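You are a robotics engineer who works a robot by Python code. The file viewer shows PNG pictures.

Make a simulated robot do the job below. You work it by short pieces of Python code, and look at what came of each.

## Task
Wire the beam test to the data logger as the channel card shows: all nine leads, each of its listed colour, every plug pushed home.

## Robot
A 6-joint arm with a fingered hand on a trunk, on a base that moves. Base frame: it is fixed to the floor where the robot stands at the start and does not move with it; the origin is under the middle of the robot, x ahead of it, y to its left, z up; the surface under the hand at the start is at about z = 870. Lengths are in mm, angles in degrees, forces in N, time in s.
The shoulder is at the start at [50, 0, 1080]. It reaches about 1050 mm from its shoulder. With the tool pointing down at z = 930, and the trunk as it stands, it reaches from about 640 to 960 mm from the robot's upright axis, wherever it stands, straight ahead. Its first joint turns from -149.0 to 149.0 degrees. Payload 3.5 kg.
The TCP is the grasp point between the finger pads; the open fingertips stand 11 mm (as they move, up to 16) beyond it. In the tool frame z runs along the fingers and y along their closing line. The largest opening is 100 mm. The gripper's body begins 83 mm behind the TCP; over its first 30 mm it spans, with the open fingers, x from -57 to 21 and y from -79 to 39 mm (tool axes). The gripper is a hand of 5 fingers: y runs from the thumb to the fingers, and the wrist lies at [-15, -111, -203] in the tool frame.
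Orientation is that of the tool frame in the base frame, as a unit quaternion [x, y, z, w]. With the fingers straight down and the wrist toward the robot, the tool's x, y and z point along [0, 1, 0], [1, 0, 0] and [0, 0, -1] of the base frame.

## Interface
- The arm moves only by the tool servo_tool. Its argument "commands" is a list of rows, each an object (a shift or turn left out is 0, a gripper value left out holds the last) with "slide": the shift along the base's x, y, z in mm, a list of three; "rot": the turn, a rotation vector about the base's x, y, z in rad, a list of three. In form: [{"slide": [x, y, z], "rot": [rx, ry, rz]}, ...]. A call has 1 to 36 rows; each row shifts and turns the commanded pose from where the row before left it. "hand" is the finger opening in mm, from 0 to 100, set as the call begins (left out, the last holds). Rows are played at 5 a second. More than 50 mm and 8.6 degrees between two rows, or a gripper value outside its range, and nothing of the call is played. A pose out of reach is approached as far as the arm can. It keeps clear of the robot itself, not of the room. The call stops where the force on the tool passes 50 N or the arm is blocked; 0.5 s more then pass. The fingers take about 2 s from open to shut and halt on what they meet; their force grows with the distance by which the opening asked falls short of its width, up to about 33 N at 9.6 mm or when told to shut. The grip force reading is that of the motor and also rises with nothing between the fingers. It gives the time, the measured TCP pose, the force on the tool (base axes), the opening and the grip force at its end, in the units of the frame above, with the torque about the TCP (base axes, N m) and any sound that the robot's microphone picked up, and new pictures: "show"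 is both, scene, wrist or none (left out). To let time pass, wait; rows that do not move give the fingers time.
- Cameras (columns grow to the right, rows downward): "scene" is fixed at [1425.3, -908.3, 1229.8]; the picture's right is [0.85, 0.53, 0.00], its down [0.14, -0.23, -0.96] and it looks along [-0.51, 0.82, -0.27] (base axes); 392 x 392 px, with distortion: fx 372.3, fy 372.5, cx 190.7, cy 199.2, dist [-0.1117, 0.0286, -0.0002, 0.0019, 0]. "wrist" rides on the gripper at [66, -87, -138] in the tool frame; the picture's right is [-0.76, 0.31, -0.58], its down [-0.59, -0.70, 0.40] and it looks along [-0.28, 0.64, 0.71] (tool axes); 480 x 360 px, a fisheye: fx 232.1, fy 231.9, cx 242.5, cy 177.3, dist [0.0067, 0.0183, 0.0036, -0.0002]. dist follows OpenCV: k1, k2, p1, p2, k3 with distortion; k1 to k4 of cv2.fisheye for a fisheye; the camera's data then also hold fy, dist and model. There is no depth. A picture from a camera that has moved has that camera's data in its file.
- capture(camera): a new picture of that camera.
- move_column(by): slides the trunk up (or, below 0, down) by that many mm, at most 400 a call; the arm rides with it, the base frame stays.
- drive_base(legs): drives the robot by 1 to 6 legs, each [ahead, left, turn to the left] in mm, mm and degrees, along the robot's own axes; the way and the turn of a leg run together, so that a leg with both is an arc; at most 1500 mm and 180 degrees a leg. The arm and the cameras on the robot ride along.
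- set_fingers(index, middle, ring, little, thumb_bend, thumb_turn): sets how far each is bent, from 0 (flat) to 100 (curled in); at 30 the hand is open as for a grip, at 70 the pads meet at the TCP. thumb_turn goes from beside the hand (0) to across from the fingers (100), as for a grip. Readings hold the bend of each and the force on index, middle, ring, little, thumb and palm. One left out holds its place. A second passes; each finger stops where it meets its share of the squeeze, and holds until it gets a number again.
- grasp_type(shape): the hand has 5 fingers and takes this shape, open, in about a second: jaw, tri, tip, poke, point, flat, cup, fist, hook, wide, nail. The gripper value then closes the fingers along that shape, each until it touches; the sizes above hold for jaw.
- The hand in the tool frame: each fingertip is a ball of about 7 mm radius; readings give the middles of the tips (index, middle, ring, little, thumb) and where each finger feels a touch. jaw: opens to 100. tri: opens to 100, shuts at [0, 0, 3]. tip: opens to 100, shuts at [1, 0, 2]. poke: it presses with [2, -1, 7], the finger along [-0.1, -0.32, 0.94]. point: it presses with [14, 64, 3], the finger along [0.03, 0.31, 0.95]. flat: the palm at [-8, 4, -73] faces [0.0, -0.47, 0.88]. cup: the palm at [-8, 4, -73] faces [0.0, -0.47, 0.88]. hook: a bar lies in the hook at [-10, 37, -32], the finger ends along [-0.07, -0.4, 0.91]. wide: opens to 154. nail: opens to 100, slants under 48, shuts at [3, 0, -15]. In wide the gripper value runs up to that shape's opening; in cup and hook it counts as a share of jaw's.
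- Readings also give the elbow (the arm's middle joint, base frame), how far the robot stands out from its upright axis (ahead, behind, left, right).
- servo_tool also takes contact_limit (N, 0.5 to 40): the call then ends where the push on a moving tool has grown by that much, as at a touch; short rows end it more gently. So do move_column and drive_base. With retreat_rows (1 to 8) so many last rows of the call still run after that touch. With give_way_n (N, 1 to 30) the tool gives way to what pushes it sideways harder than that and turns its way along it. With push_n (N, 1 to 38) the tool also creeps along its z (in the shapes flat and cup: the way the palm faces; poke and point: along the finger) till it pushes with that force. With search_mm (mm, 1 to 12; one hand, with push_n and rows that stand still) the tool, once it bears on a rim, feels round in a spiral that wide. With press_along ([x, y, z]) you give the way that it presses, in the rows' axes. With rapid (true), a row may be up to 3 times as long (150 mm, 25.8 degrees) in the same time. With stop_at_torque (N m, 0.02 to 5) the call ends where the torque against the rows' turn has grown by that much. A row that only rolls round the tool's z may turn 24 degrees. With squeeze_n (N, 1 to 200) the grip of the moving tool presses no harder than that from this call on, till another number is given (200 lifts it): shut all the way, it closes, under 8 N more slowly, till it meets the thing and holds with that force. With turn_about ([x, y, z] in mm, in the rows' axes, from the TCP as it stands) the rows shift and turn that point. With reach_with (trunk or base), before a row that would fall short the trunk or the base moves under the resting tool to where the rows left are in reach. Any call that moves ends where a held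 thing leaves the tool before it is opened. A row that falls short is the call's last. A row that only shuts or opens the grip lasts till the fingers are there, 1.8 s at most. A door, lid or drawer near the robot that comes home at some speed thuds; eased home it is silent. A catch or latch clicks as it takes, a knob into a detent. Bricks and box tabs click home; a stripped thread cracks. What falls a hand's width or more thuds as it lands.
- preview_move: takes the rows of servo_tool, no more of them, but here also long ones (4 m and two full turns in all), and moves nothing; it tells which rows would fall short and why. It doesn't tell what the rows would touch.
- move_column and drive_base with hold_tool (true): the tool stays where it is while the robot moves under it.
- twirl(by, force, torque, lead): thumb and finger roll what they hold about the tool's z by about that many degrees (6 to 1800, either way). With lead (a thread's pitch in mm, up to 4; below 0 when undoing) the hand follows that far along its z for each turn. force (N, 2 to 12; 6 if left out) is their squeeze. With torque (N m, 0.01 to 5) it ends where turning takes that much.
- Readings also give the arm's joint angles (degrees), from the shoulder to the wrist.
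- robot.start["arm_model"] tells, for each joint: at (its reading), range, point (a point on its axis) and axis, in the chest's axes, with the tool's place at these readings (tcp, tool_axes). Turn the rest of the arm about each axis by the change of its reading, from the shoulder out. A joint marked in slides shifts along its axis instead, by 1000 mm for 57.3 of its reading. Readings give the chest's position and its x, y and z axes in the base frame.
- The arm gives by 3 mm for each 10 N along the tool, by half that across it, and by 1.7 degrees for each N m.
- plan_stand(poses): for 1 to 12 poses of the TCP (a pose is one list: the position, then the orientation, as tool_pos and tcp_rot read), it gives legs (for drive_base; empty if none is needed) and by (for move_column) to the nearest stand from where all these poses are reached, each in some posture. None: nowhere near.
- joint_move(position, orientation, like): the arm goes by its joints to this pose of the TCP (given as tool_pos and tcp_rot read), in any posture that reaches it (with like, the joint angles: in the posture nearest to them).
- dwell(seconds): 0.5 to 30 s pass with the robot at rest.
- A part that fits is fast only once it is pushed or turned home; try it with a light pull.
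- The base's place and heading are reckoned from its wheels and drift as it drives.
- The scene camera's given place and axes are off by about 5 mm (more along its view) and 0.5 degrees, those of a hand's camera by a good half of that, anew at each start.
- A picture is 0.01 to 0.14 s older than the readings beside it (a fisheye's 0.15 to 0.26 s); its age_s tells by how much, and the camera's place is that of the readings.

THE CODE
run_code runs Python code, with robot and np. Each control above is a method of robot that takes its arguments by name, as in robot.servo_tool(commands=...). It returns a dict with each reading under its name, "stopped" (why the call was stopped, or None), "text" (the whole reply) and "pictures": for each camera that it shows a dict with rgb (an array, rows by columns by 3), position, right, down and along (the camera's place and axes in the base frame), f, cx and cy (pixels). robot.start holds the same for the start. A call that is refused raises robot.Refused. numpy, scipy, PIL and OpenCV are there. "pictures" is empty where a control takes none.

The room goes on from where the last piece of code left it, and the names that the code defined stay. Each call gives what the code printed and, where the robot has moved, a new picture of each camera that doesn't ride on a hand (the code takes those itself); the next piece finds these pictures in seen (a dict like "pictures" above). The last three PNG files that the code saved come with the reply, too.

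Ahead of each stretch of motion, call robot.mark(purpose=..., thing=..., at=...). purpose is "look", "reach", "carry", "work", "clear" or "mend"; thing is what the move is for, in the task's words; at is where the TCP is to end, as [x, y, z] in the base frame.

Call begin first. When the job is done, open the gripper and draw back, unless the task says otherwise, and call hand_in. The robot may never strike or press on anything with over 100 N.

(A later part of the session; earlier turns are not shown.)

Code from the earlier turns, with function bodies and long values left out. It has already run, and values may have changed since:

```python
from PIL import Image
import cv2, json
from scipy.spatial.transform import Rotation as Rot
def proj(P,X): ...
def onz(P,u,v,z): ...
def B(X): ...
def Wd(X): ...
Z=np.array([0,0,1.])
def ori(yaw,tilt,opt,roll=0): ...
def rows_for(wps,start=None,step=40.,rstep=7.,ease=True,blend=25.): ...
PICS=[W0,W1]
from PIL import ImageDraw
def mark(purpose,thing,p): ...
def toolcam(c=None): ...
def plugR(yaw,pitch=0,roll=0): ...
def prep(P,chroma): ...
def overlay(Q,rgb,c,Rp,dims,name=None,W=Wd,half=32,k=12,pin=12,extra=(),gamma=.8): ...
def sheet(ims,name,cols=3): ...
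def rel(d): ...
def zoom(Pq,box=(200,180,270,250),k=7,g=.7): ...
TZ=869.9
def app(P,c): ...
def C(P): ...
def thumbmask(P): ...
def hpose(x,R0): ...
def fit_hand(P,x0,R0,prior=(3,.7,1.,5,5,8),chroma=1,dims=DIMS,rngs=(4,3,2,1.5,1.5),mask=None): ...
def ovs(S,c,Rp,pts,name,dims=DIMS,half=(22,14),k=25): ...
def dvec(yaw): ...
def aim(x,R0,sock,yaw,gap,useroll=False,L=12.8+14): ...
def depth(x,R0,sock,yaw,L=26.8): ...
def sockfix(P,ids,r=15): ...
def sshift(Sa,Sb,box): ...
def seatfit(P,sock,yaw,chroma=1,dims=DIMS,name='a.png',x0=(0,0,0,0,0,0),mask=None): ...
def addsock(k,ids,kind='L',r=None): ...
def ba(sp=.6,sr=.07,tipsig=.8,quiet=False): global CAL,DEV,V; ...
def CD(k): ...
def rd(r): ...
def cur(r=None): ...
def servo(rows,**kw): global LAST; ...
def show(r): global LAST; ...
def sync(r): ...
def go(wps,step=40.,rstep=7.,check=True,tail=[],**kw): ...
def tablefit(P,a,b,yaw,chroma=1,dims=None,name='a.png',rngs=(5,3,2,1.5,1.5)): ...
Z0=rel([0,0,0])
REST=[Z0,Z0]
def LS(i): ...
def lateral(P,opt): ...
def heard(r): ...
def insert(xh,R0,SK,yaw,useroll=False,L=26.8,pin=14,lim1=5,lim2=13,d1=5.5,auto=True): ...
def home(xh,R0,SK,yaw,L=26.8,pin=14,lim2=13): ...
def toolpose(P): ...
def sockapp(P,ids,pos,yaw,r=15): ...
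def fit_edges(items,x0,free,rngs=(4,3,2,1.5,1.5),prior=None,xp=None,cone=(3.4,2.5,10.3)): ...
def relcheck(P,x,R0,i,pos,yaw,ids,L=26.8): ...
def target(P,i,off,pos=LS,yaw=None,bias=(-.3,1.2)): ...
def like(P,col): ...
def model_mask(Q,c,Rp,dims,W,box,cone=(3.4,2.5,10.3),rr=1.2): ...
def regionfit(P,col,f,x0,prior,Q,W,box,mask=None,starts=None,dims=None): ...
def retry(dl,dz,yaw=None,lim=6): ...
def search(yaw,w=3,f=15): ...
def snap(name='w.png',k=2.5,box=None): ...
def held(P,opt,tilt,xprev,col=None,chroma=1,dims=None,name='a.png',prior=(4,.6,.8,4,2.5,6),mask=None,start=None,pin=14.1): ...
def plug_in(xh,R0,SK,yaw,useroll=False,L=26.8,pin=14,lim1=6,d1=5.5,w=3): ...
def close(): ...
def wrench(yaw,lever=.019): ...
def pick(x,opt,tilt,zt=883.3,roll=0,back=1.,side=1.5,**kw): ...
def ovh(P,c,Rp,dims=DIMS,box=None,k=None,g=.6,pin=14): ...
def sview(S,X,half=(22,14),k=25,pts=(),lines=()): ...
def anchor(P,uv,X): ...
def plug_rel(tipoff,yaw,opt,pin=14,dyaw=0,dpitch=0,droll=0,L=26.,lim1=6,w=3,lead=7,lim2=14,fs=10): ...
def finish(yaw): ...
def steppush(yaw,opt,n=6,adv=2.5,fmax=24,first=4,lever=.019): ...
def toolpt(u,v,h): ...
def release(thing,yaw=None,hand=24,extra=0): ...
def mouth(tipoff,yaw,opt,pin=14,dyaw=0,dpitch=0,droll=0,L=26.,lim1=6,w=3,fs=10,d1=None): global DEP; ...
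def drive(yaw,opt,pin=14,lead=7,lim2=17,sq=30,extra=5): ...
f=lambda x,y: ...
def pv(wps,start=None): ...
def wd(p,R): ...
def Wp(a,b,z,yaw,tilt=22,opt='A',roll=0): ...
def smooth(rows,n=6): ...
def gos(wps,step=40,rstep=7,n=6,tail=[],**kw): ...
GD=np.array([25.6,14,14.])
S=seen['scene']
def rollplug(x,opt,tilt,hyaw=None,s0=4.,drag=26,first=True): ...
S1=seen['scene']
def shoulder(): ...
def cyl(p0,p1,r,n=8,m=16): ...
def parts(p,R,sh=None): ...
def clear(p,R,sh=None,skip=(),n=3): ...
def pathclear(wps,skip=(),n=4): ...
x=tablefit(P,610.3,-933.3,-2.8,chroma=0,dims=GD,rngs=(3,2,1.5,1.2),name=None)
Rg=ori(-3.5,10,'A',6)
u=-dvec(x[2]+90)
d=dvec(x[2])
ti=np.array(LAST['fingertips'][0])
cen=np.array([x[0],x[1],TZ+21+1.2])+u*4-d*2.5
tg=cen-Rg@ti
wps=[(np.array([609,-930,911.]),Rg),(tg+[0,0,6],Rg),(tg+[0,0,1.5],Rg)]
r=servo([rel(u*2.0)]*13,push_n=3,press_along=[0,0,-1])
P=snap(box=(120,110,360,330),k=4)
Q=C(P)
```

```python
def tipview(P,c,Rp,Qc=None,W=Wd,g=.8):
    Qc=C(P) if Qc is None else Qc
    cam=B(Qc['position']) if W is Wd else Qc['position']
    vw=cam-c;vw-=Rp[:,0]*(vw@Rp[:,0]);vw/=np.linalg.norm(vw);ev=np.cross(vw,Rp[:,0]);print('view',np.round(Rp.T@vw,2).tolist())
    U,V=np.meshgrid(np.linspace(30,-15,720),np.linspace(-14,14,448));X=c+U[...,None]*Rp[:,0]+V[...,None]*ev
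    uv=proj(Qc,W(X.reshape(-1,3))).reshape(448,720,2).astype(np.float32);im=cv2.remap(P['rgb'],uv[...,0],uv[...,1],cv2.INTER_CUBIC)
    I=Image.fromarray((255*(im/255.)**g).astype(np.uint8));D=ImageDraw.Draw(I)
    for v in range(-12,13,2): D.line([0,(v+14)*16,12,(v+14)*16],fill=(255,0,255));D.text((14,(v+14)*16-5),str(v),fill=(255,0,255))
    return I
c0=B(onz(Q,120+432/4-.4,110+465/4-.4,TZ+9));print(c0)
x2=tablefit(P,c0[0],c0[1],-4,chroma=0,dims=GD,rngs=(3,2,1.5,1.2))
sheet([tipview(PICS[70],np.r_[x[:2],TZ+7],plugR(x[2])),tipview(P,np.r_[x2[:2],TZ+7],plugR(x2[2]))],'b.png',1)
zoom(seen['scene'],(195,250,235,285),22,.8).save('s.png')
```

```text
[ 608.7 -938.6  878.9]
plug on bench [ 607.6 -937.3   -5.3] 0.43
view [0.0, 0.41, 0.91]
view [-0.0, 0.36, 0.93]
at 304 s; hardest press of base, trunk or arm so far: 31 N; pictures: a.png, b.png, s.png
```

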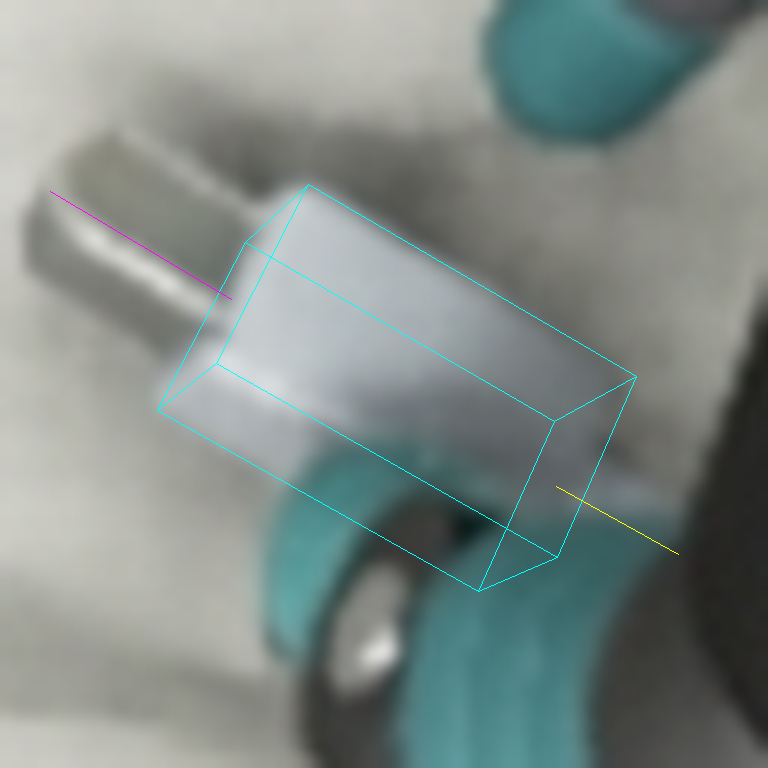

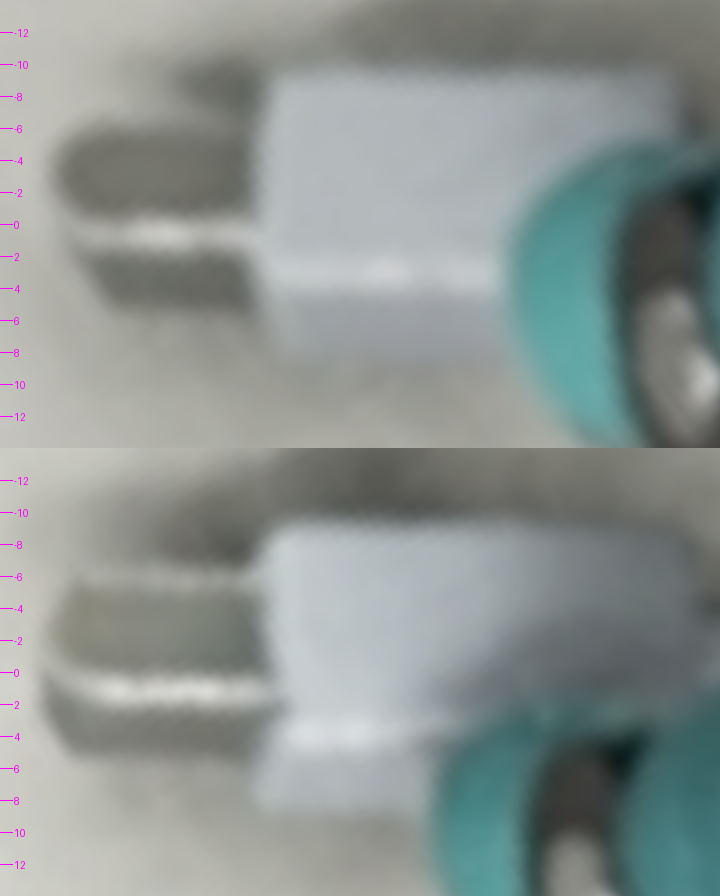

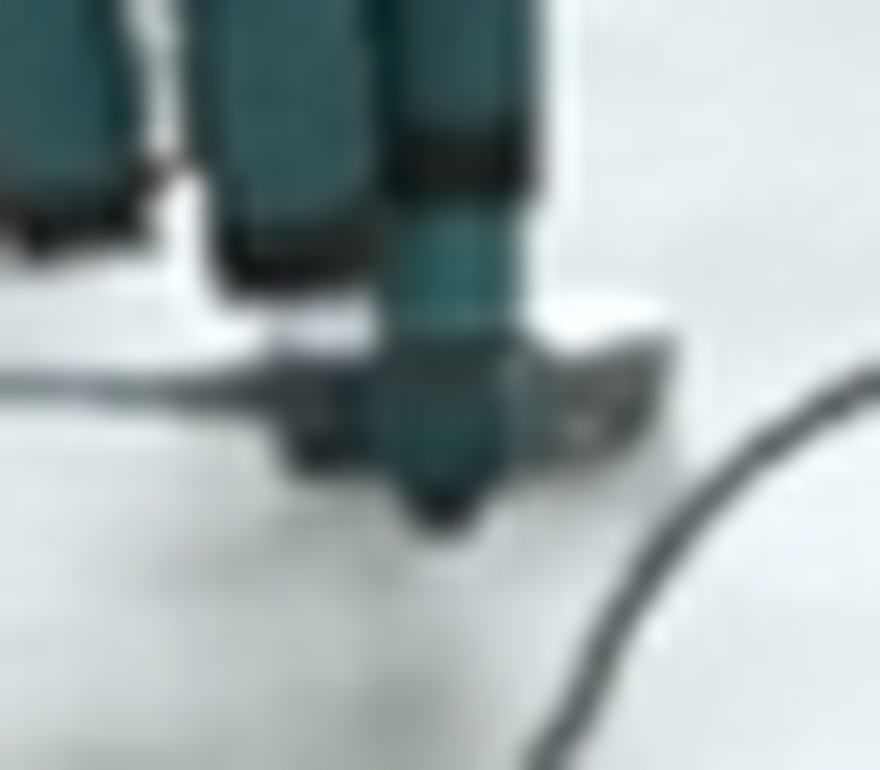

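```python
p,R=cur()
cen=np.array([608.5,-936.3,TZ+21+1.2])+u*2-d*2.5;tg=cen-Rg@ti
mark('mend','grey lead plug (quarter roll)',tg)
wps=[(p+[0,3,12],Rg),(tg+[0,-3,4],Rg),(tg+[0,0,1.5],Rg)];print(pathclear(wps,skip=['table'])[1])
r=go(wps,step=10,tail=REST)
P=snap(name=None);Q=C(P)
x=tablefit(P,608,-936,-4,chroma=0,dims=GD,rngs=(3,2,1.5,1.2))
p,R=toolpose(P);it=p+R@np.array(r['fingertips'][0]);print('index vs plug (fwd,right,up)',(it-np.r_[x[:2],TZ])@np.array([dvec(x[2]),-dvec(x[2]+90),Z]).T)
```

```text
(31, 'pitch', 'beam', 2)
t 305.3 tcp [ 607.8 -918.6  897.9] F [-0.   0.4 -0.4] open 29.4 ff [0.1, 0.0, 0.0, 0.1, 0.0, 0.1] [] 
pic 73
plug on bench [ 608.7 -935.7   -8.4] 0.28
index vs plug (fwd,right,up) [-1.8  1.9 23. ]
at 305 s; hardest press of base, trunk or arm so far: 31 N; pictures: scene, a.png
```

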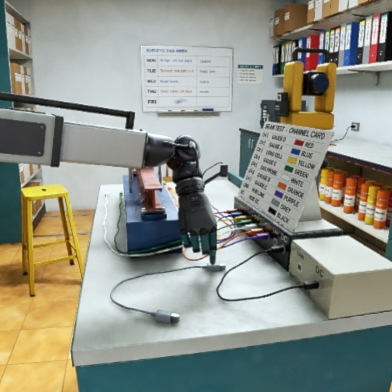

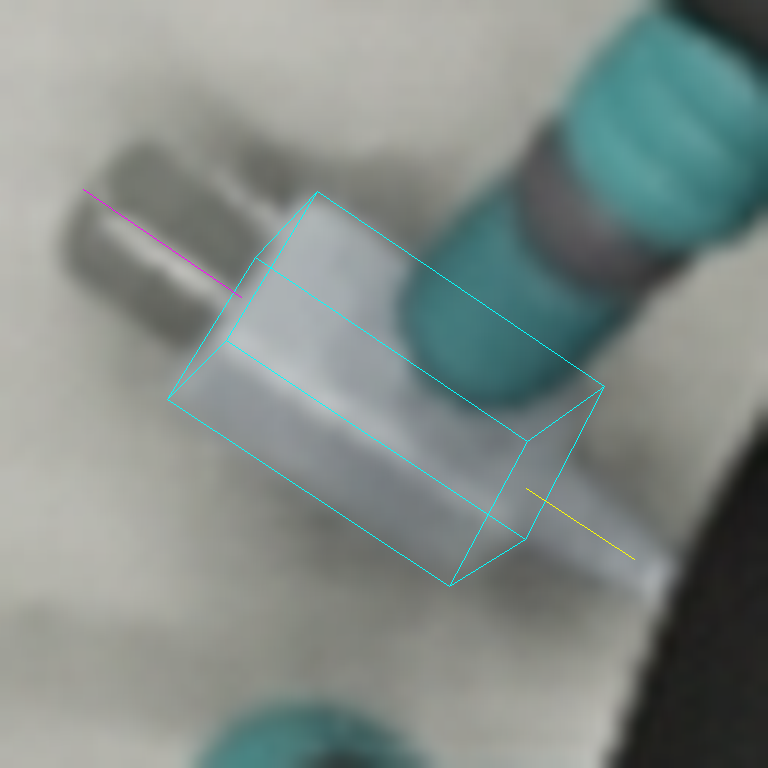

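```python
u=-dvec(-6+90)
r=servo([Z0]*3+[rel(u*2)]*4+[Z0],push_n=4,press_along=[0,0,-1]);show(r);print(r.get('touch'),r['fingertips'][0])
P=snap(box=(185,160,275,250),k=10);Q=C(P)
zoom(robot.capture(camera='scene')['pictures']['scene'],(195,250,235,285),22,.8).save('s.png')
```

```text
t 307.4 tcp [ 606.7 -925.9  895.4] F [-1.1  0.2  1.7] open 32.2 ff [2.2, 0.0, 0.0, 0.1, 0.0, 0.0] [] 
[[-5.2, 19.0, 9.1], None, None, None, None] [0.8, 17.0, 2.6]
pic 74
at 308 s; hardest press of base, trunk or arm so far: 31 N; pictures: scene, w.png, s.png
```

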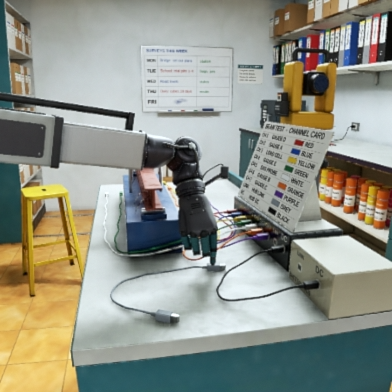

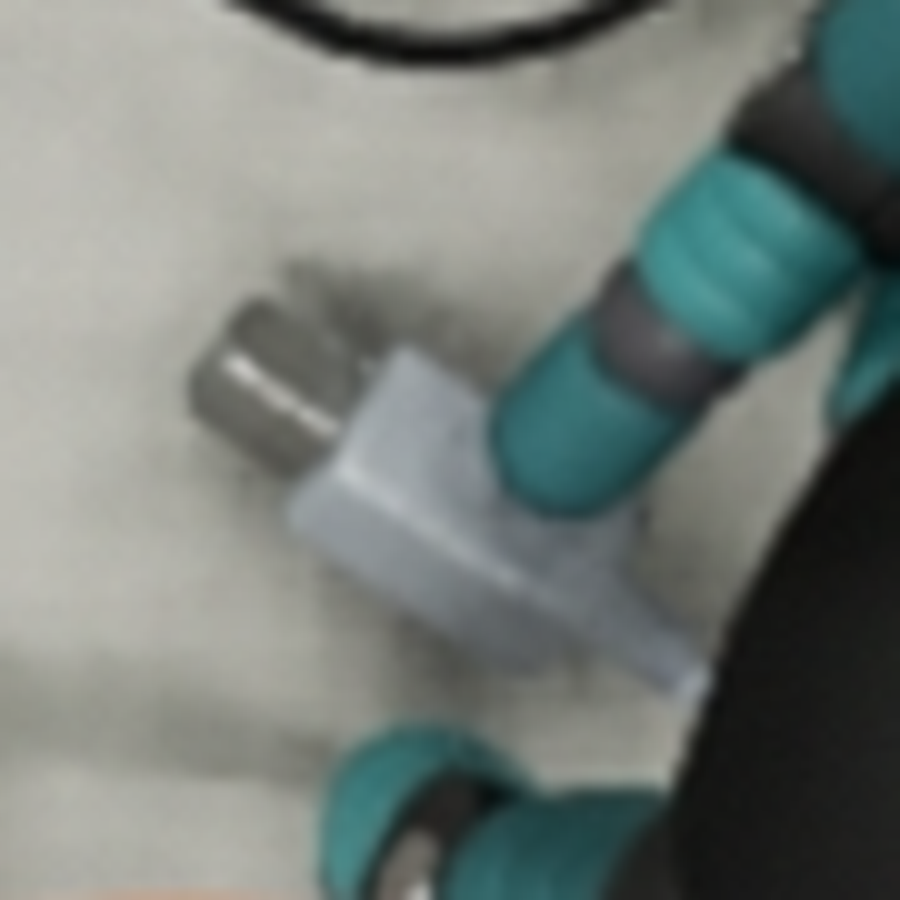

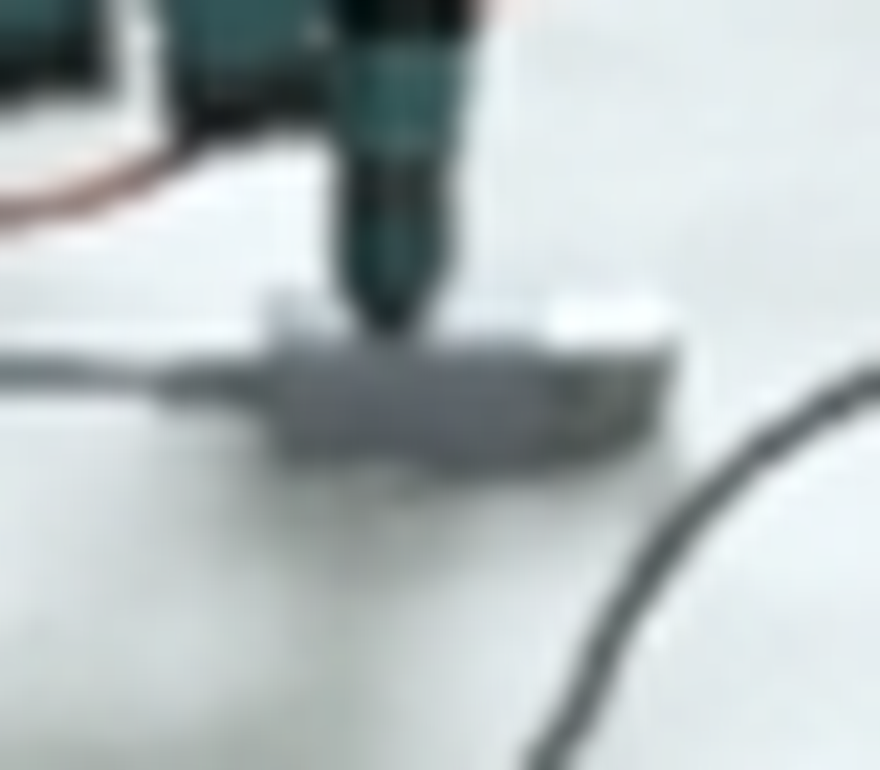

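```python
def rollfit(P,x,roll0=0,name='a.png'):
    Q=C(P)
    def f(y):
        ph=np.radians(y[3]);h=7*(abs(np.cos(ph))+abs(np.sin(ph)))-.3*abs(np.sin(2*ph))
        return np.array([y[0],y[1],TZ+h]),plugR(y[2],0,y[3]),GD
    m=thumbmask(P).copy();uv=proj(toolcam(),np.array(P['tips'][0],float))[0];cv2.circle(m,tuple(int(t) for t in uv),12,0,-1)
    y,e=fit_edges([(Q,prep(P,0),f,Wd,m)],np.r_[x[:3],roll0],range(4),rngs=(3,2,1.5,1.2));print('plug',y,round(e,2))
    p,R=toolpose(P);it=p+R@np.array(P['tips'][0]);c,Rp,_=f(y);print('index in plug frame',Rp.T@(it-c),'height',round(it[2]-TZ,1))
    I=overlay(Q,P['rgb'],*f(y),pin=13);J=tipview(P,c,plugR(y[2])).resize((768,478));K=Image.new('RGB',(1536,768));K.paste(I,(0,0));K.paste(J,(768,0));K.save(name)
    return y
y=rollfit(P,x+[0,-4,0],5)
```

```text
plug [ 607.7 -937.8   -1.4    8.7] 0.45
index in plug frame [-0.9 -3.  14.6] height 21.9
view [-0.0, 0.42, 0.91]
at 308 s; hardest press of base, trunk or arm so far: 31 N; pictures: a.png
```

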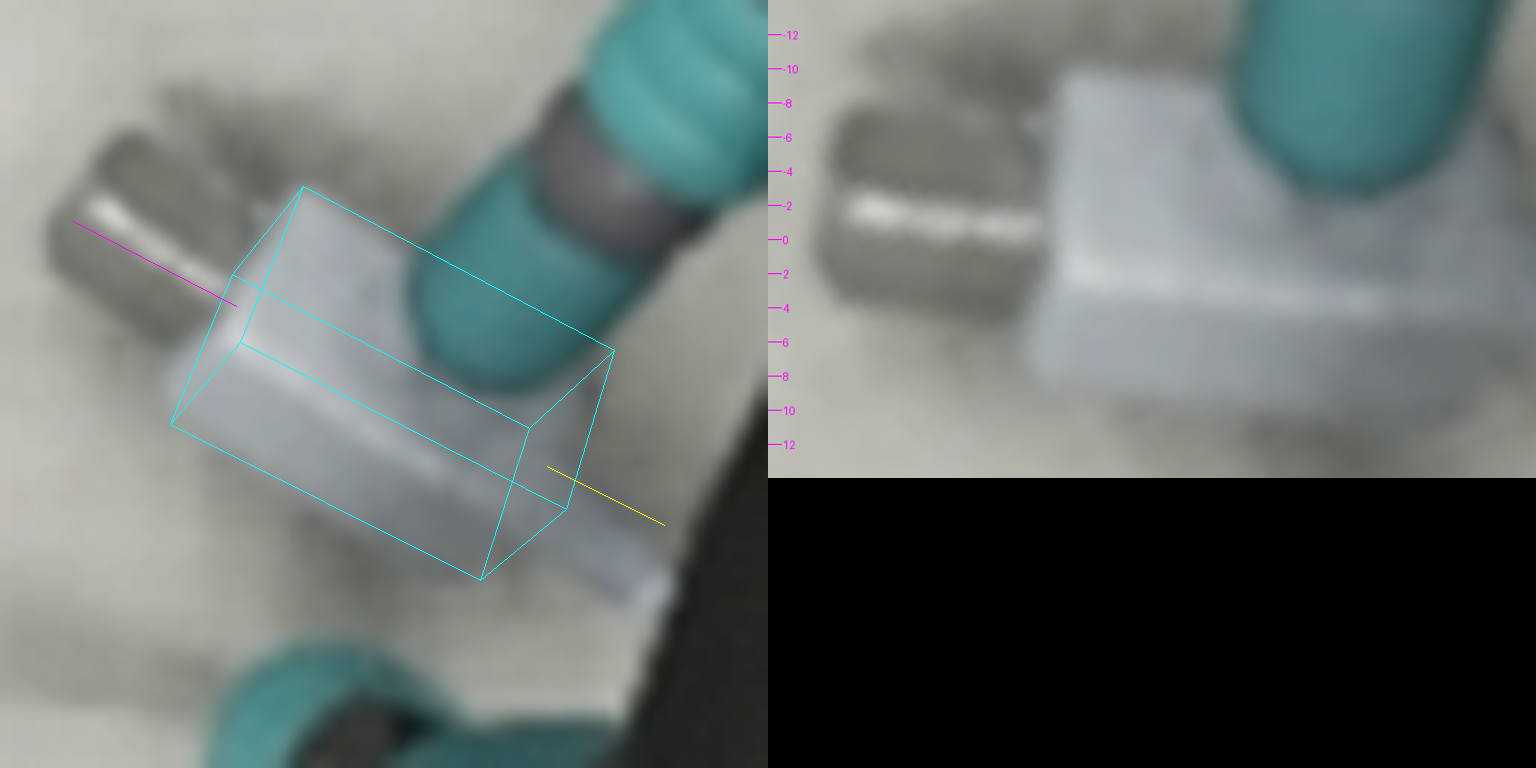

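```python
r=servo([rel(u*1.8)]*5+[Z0],push_n=4,press_along=[0,0,-1]);show(r);print(r.get('touch'),r['fingertips'][0])
P=snap(box=(185,160,275,250),k=10);Q=C(P)
zoom(robot.capture(camera='scene')['pictures']['scene'],(195,250,235,285),22,.8).save('s.png')
y=rollfit(P,np.array([607.7,-942,-7]),35)
```

```text
t 309.4 tcp [ 606.2 -935.   894.3] F [ 0.5 -1.3  2.3] open 29.1 ff [2.2, 0.1, 0.0, 0.0, 0.0, 0.0] [] 
[[-2.4, 13.0, 8.2], None, None, None, None] [1.1, 12.8, 1.2]
pic 75
plug [ 607.7 -941.8   -9.5   11.6] 0.21
index in plug frame [-0.2 -4.4 15.5] height 22.5
view [0.0, 0.41, 0.91]
at 310 s; hardest press of base, trunk or arm so far: 31 N; pictures: scene, w.png, s.png, a.png
```

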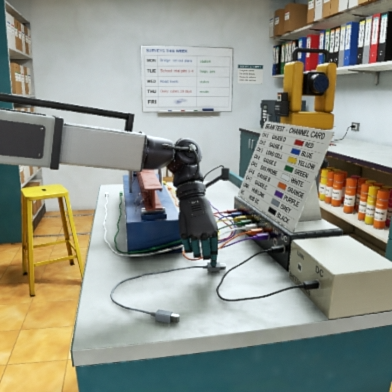

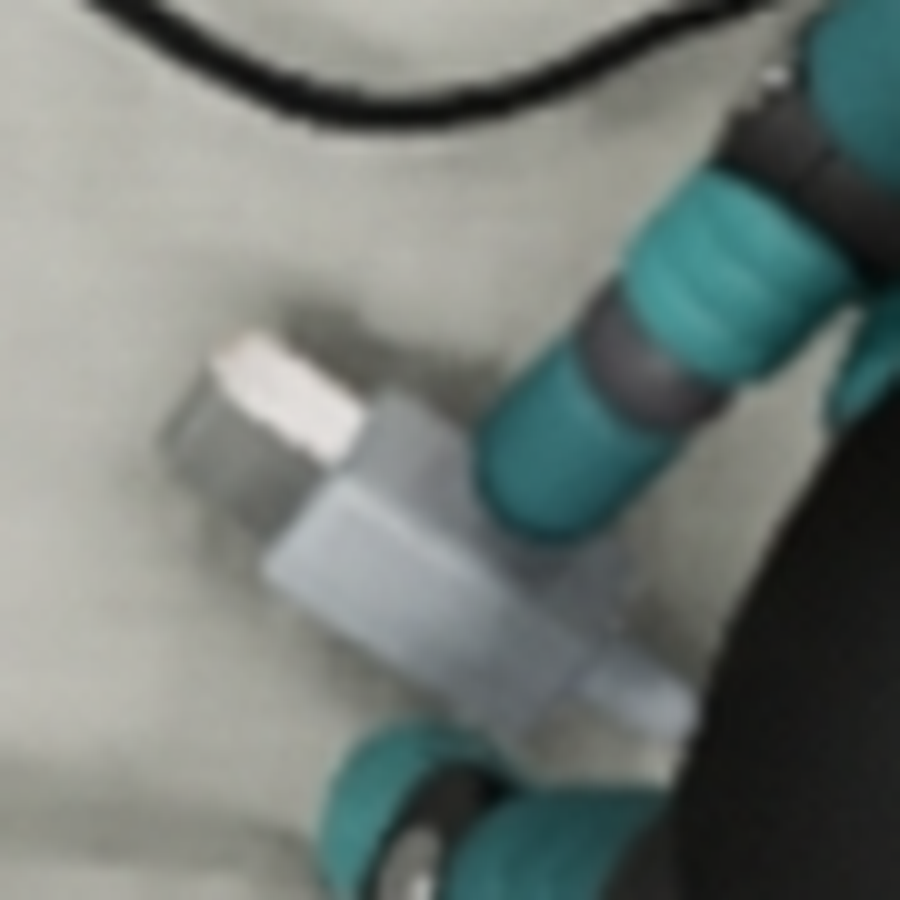

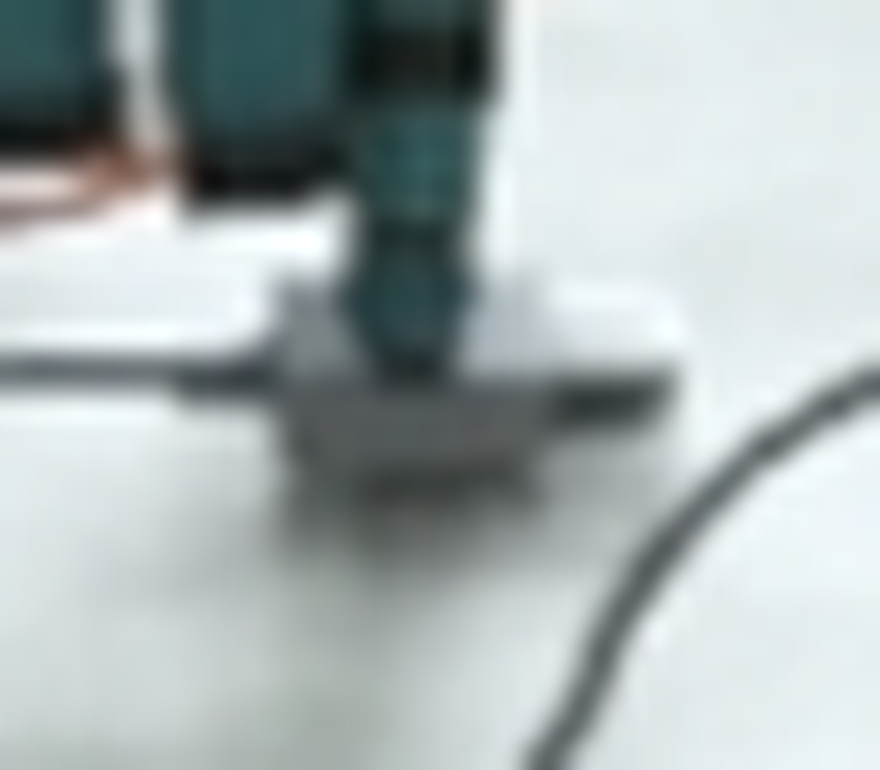

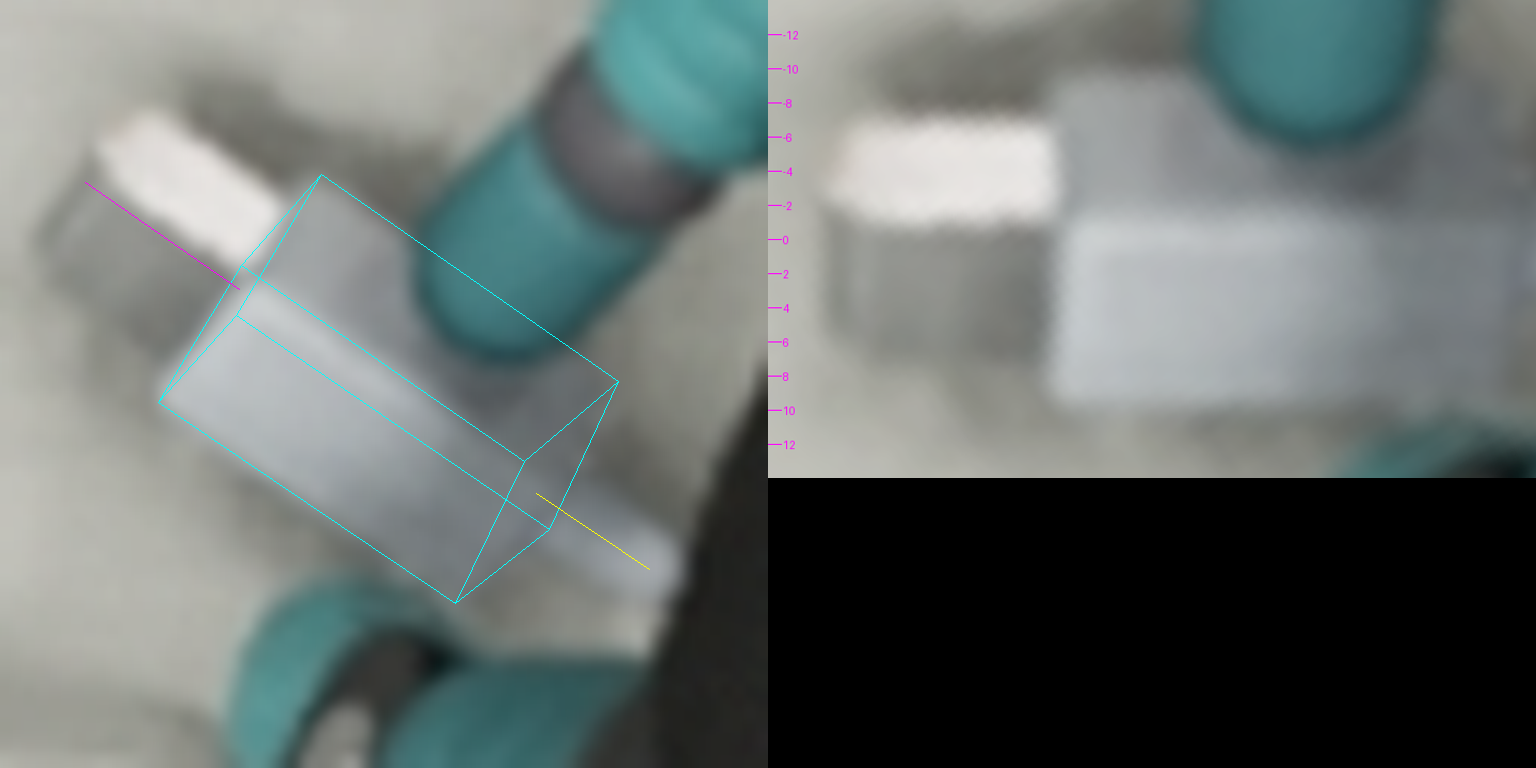

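```python
r=servo([rel(u*1.8)]*5+[Z0],push_n=4,press_along=[0,0,-1]);show(r);print(r.get('touch'),r['fingertips'][0],r['fingertips'][4])
P=snap(box=(185,160,275,250),k=10);Q=C(P)
zoom(robot.capture(camera='scene')['pictures']['scene'],(195,250,235,285),22,.8).save('s.png')
y=rollfit(P,np.array([607.7,-945,-9]),55)
```

```text
t 311.3 tcp [ 605.3 -944.2  891.1] F [-0.8 -0.3 -0.4] open 28.7 ff [0.9, 0.0, 0.1, 0.0, 0.0, 0.0] [] 
[[0.3, 8.9, 5.7], None, None, None, None] [1.1, 12.8, 1.2] [0.0, -21.1, 2.9]
pic 76
plug [ 606.9 -945.    -7.3   66.7] 0.23
index in plug frame [ 0.1  4.1 15. ] height 18.7
view [-0.0, 0.4, 0.92]
at 312 s; hardest press of base, trunk or arm so far: 31 N; pictures: scene, w.png, s.png, a.png
```

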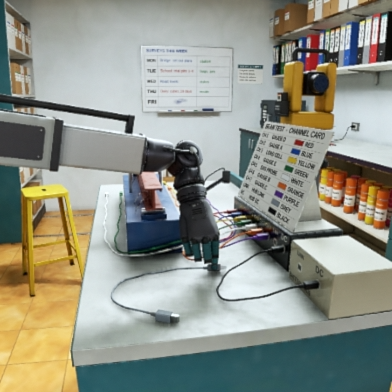

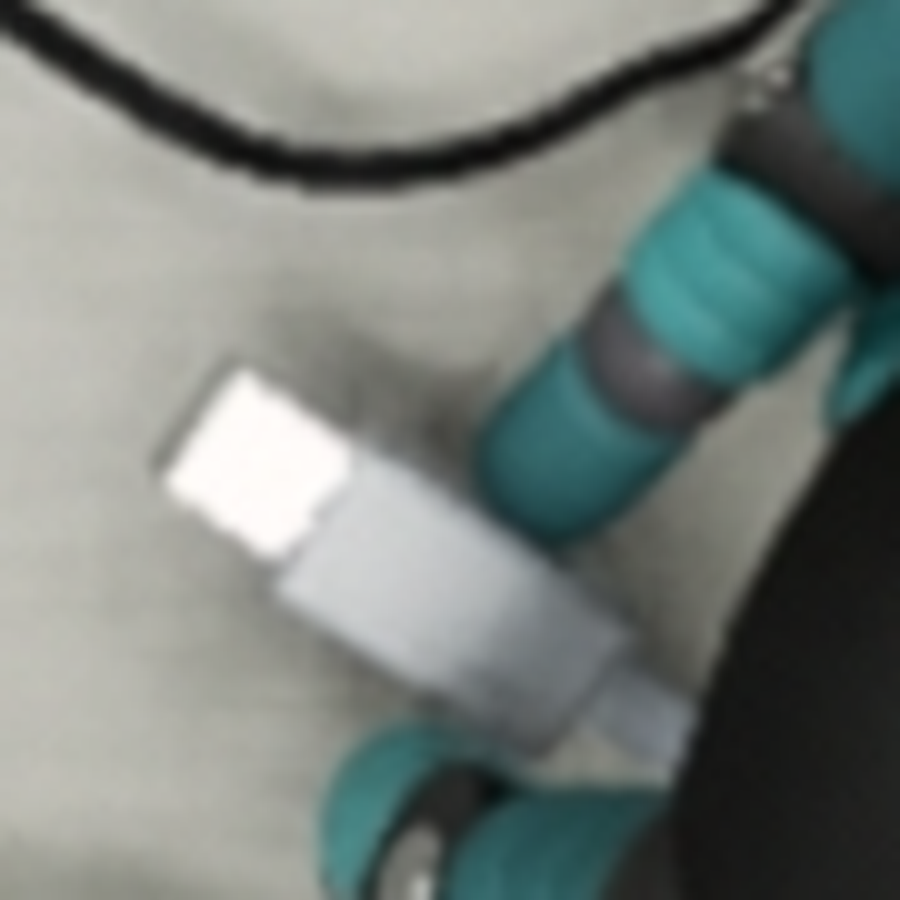

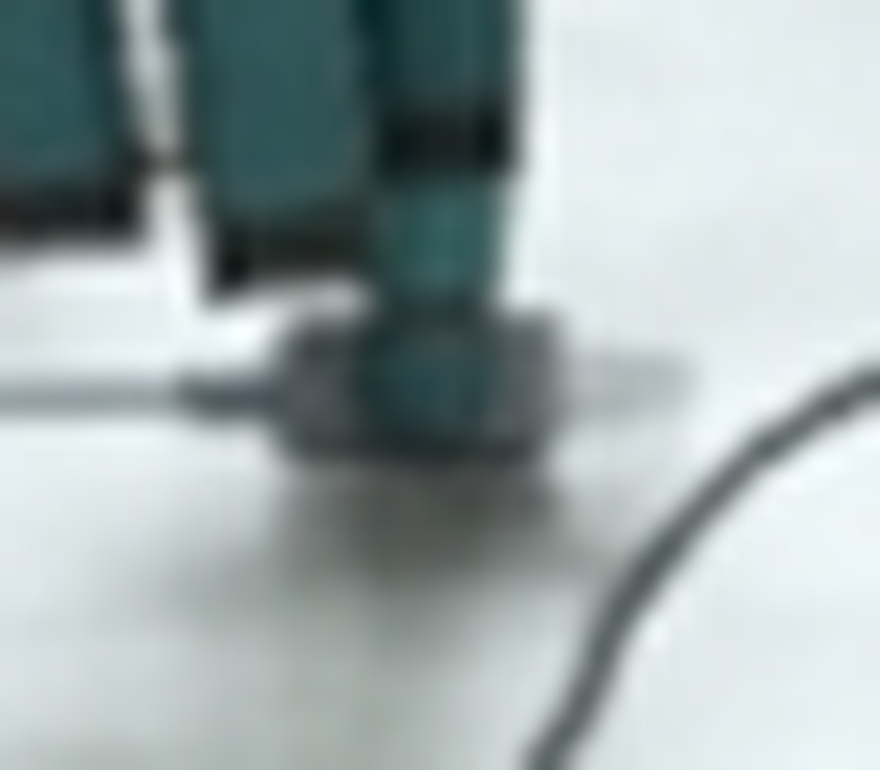

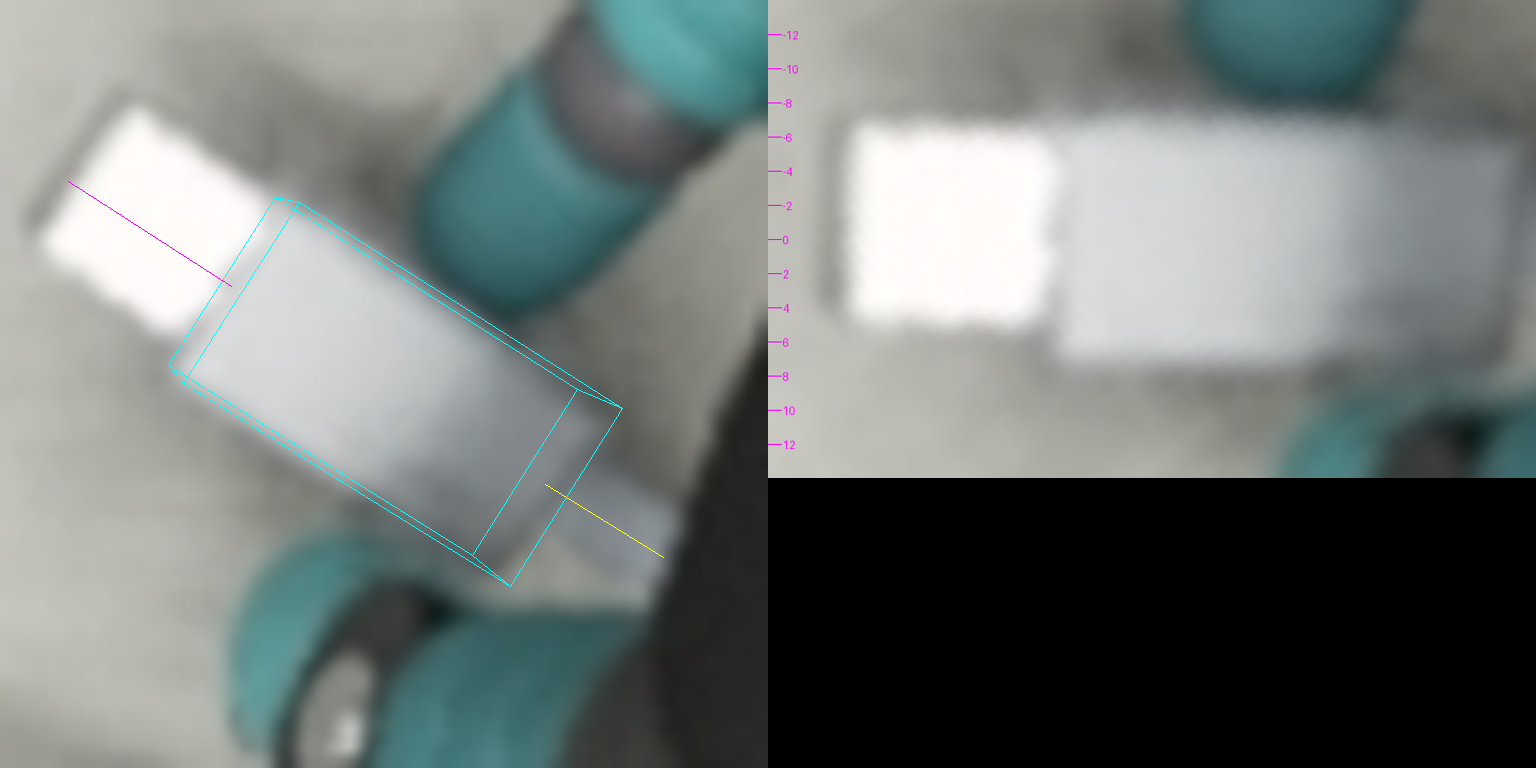

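```python
print(LAST['bend'])
r=robot.set_fingers(thumb_bend=62.5);show(r);print(r['fingertips'][0],r['fingertips'][4],r.get('touch'))
r=servo([rel(-Z*1.8+u*.35)]*4+[Z0],contact_limit=8);show(r);print(r['fingertips'][0],r['fingertips'][4],r.get('touch'))
P=snap(box=(185,160,275,250),k=10);Q=C(P)
zoom(robot.capture(camera='scene')['pictures']['scene'],(195,250,235,285),22,.8).save('s.png')
y=rollfit(P,np.array([607,-944,-8]),85)
```

```text
[67.0, 91.0, 93.0, 96.0, 59.0, 100.0]
t 313.6 tcp [ 605.1 -943.7  889.7] F [ 0.8 -1.5  2.9] open 11.9 ff [2.2, 0.0, 0.0, 0.1, 0.5, 0.0] [] 
[2.4, 6.3, 1.6] [0.7, -21.0, 4.4] [[2.4, 1.7, 5.6], None, None, None, [-1.2, -13.7, 5.4]]
t 314.8 tcp [ 606.2 -944.6  889.6] F [-0.  -1.6  1.3] open 12.6 ff [1.0, 0.0, 0.0, 0.0, 0.2, 0.0] [] STOP: stopped in row 4: the force on the tool changed by as much as was asked; the commanded pos
[2.4, 6.3, 1.6] [-0.3, -21.7, 2.8] [[2.6, 1.0, 4.4], None, None, None, None]
pic 77
plug [ 607.9 -941.1   -1.2   70. ] 0.27
index in plug frame [ 0.1  4.2 12.3] height 16.9
view [-0.0, 0.36, 0.93]
at 315 s; hardest press of base, trunk or arm so far: 31 N; pictures: scene, w.png, s.png, a.png
```

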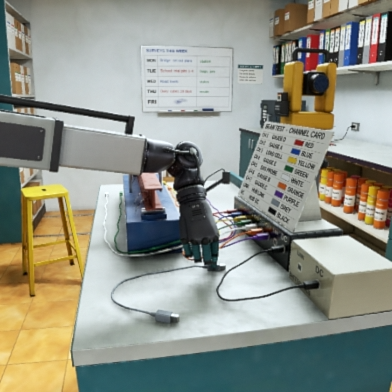

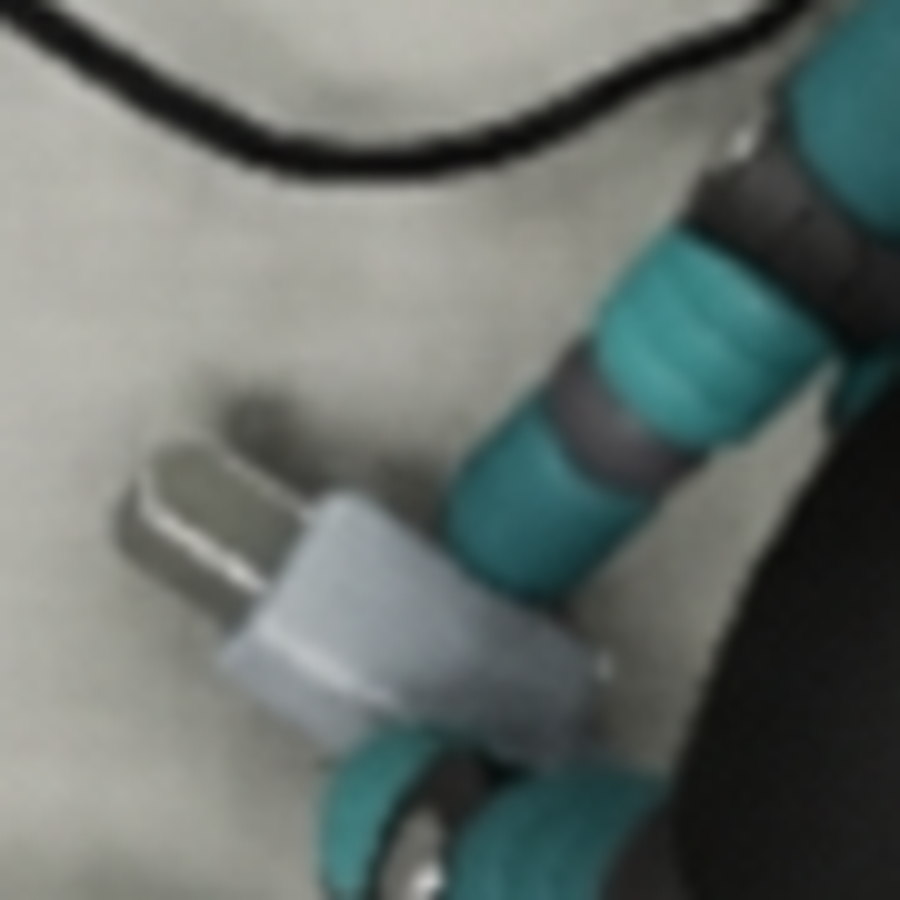

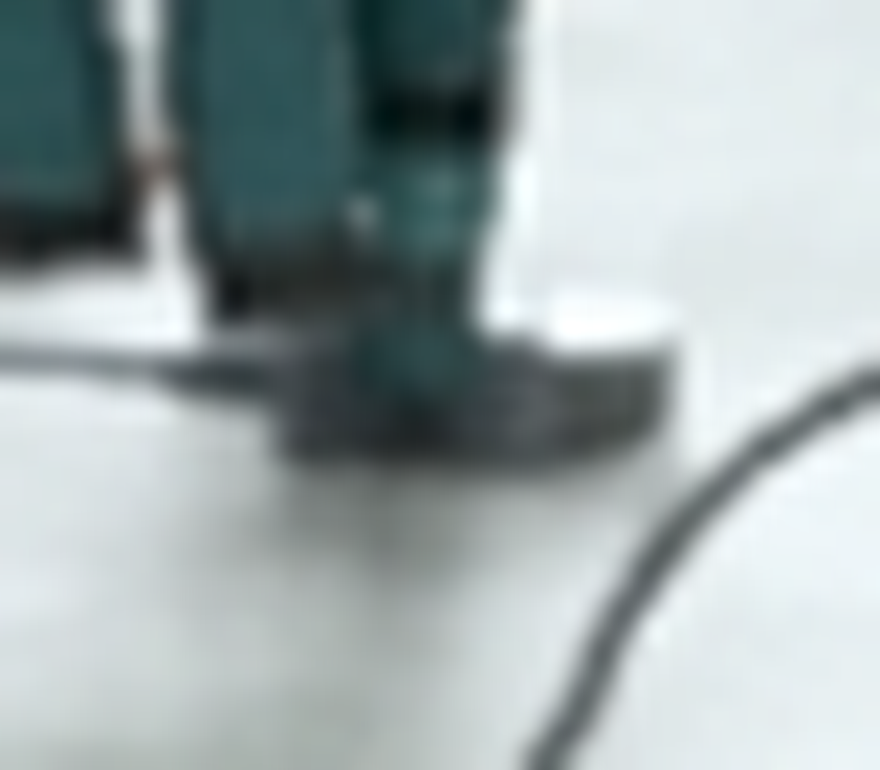

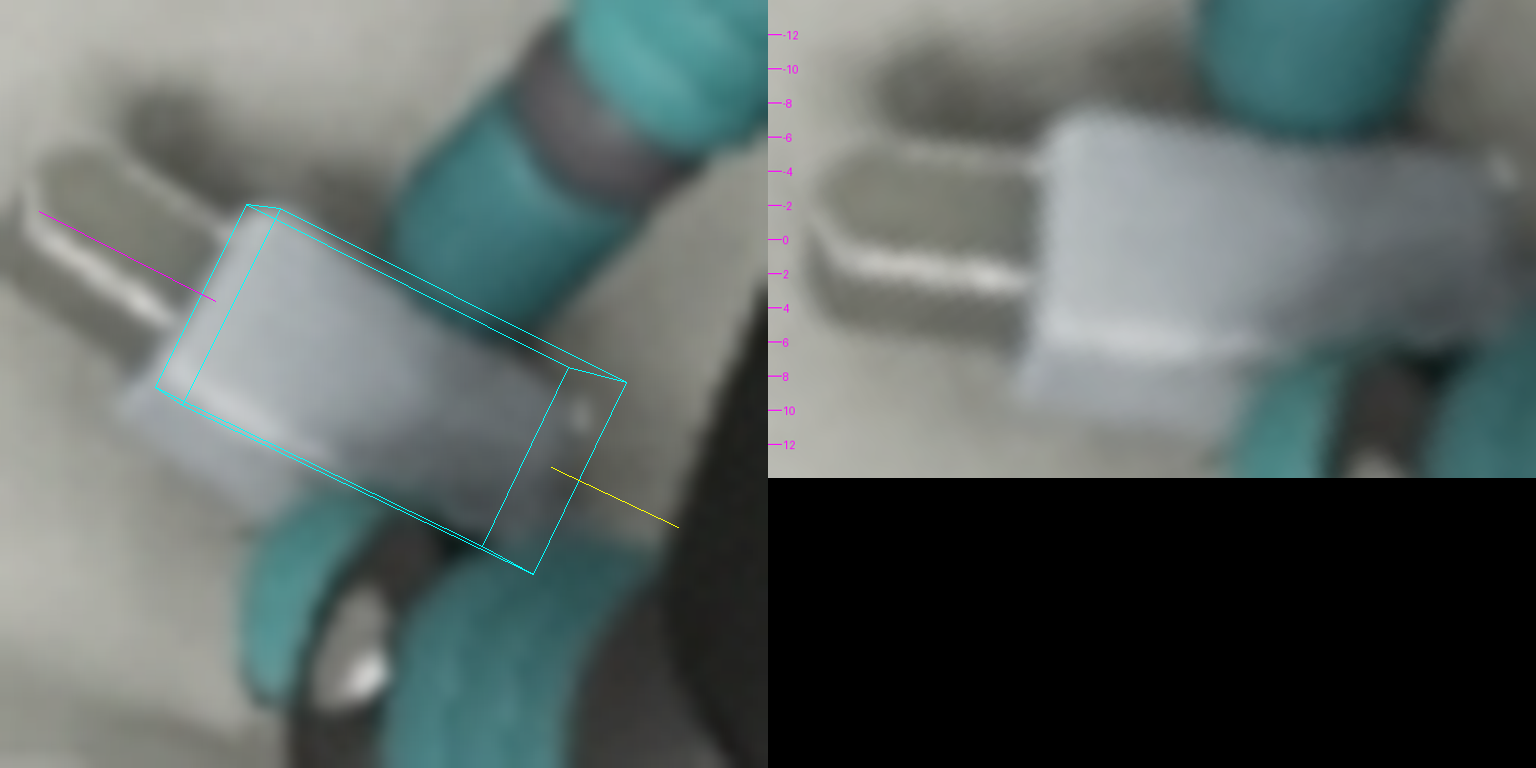

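```python
p,R=cur()
Rg=ori(-6,18,'A',17);u=dvec(-6+90);d=dvec(-6)
tt=np.array([0,-17.5,3.]);cen=np.array([608.2,-937.5,TZ+21+1.2])+u*2-d*2.5;tg=cen-Rg@tt;print(tg)
wps=[(p+[0,0,11],R),(tg+[0,0,8],Rg),(tg+[0,0,2.5],Rg)];print(pathclear(wps,skip=['table'])[1],clear(tg,Rg))
mark('mend','grey lead plug (quarter roll)',tg)
r=go(wps,step=9,rstep=5,tail=REST,hand=20);print(r['fingertips'][0],r['fingertips'][4],r.get('touch'))
P=snap(box=(185,160,275,250),k=10);Q=C(P)
x=tablefit(P,608,-937,-6,chroma=0,dims=GD,rngs=(3,2,1.5,1.2))
def rel2plug(P,x):
    p,R=toolpose(P)
    for i,nm in((0,'index'),(4,'thumb')): print(nm,'vs plug (fwd,left,up)',(p+R@np.array(P['tips'][i])-np.r_[x[:2],TZ])@np.array([dvec(x[2]),dvec(x[2]+90),Z]).T)
rel2plug(P,x)
```

```text
[ 603.2 -952.6  889.7]
(33, 'pitch', 'beam', 0) [(13, 'palm', 'table'), (40, 'pitch', 'beam'), (70, 'flange', 'beam')]
t 316.8 tcp [ 602.1 -951.1  892. ] F [-0.9 -0.5  1. ] open 20.4 ff [0.1, 0.0, 0.0, 0.1, 0.9, 0.1] [] 
[0.5, 16.8, 3.8] [-0.3, -17.3, 3.4] [None, None, None, None, [-5.6, -18.2, 10.8]]
pic 78
plug on bench [ 609.2 -937.4   -9.3] 0.23
index vs plug (fwd,left,up) [ -1.4 -29.9  13.8]
thumb vs plug (fwd,left,up) [-4.2  2.6 23.8]
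at 317 s; hardest press of base, trunk or arm so far: 31 N; pictures: scene, w.png, a.png
```

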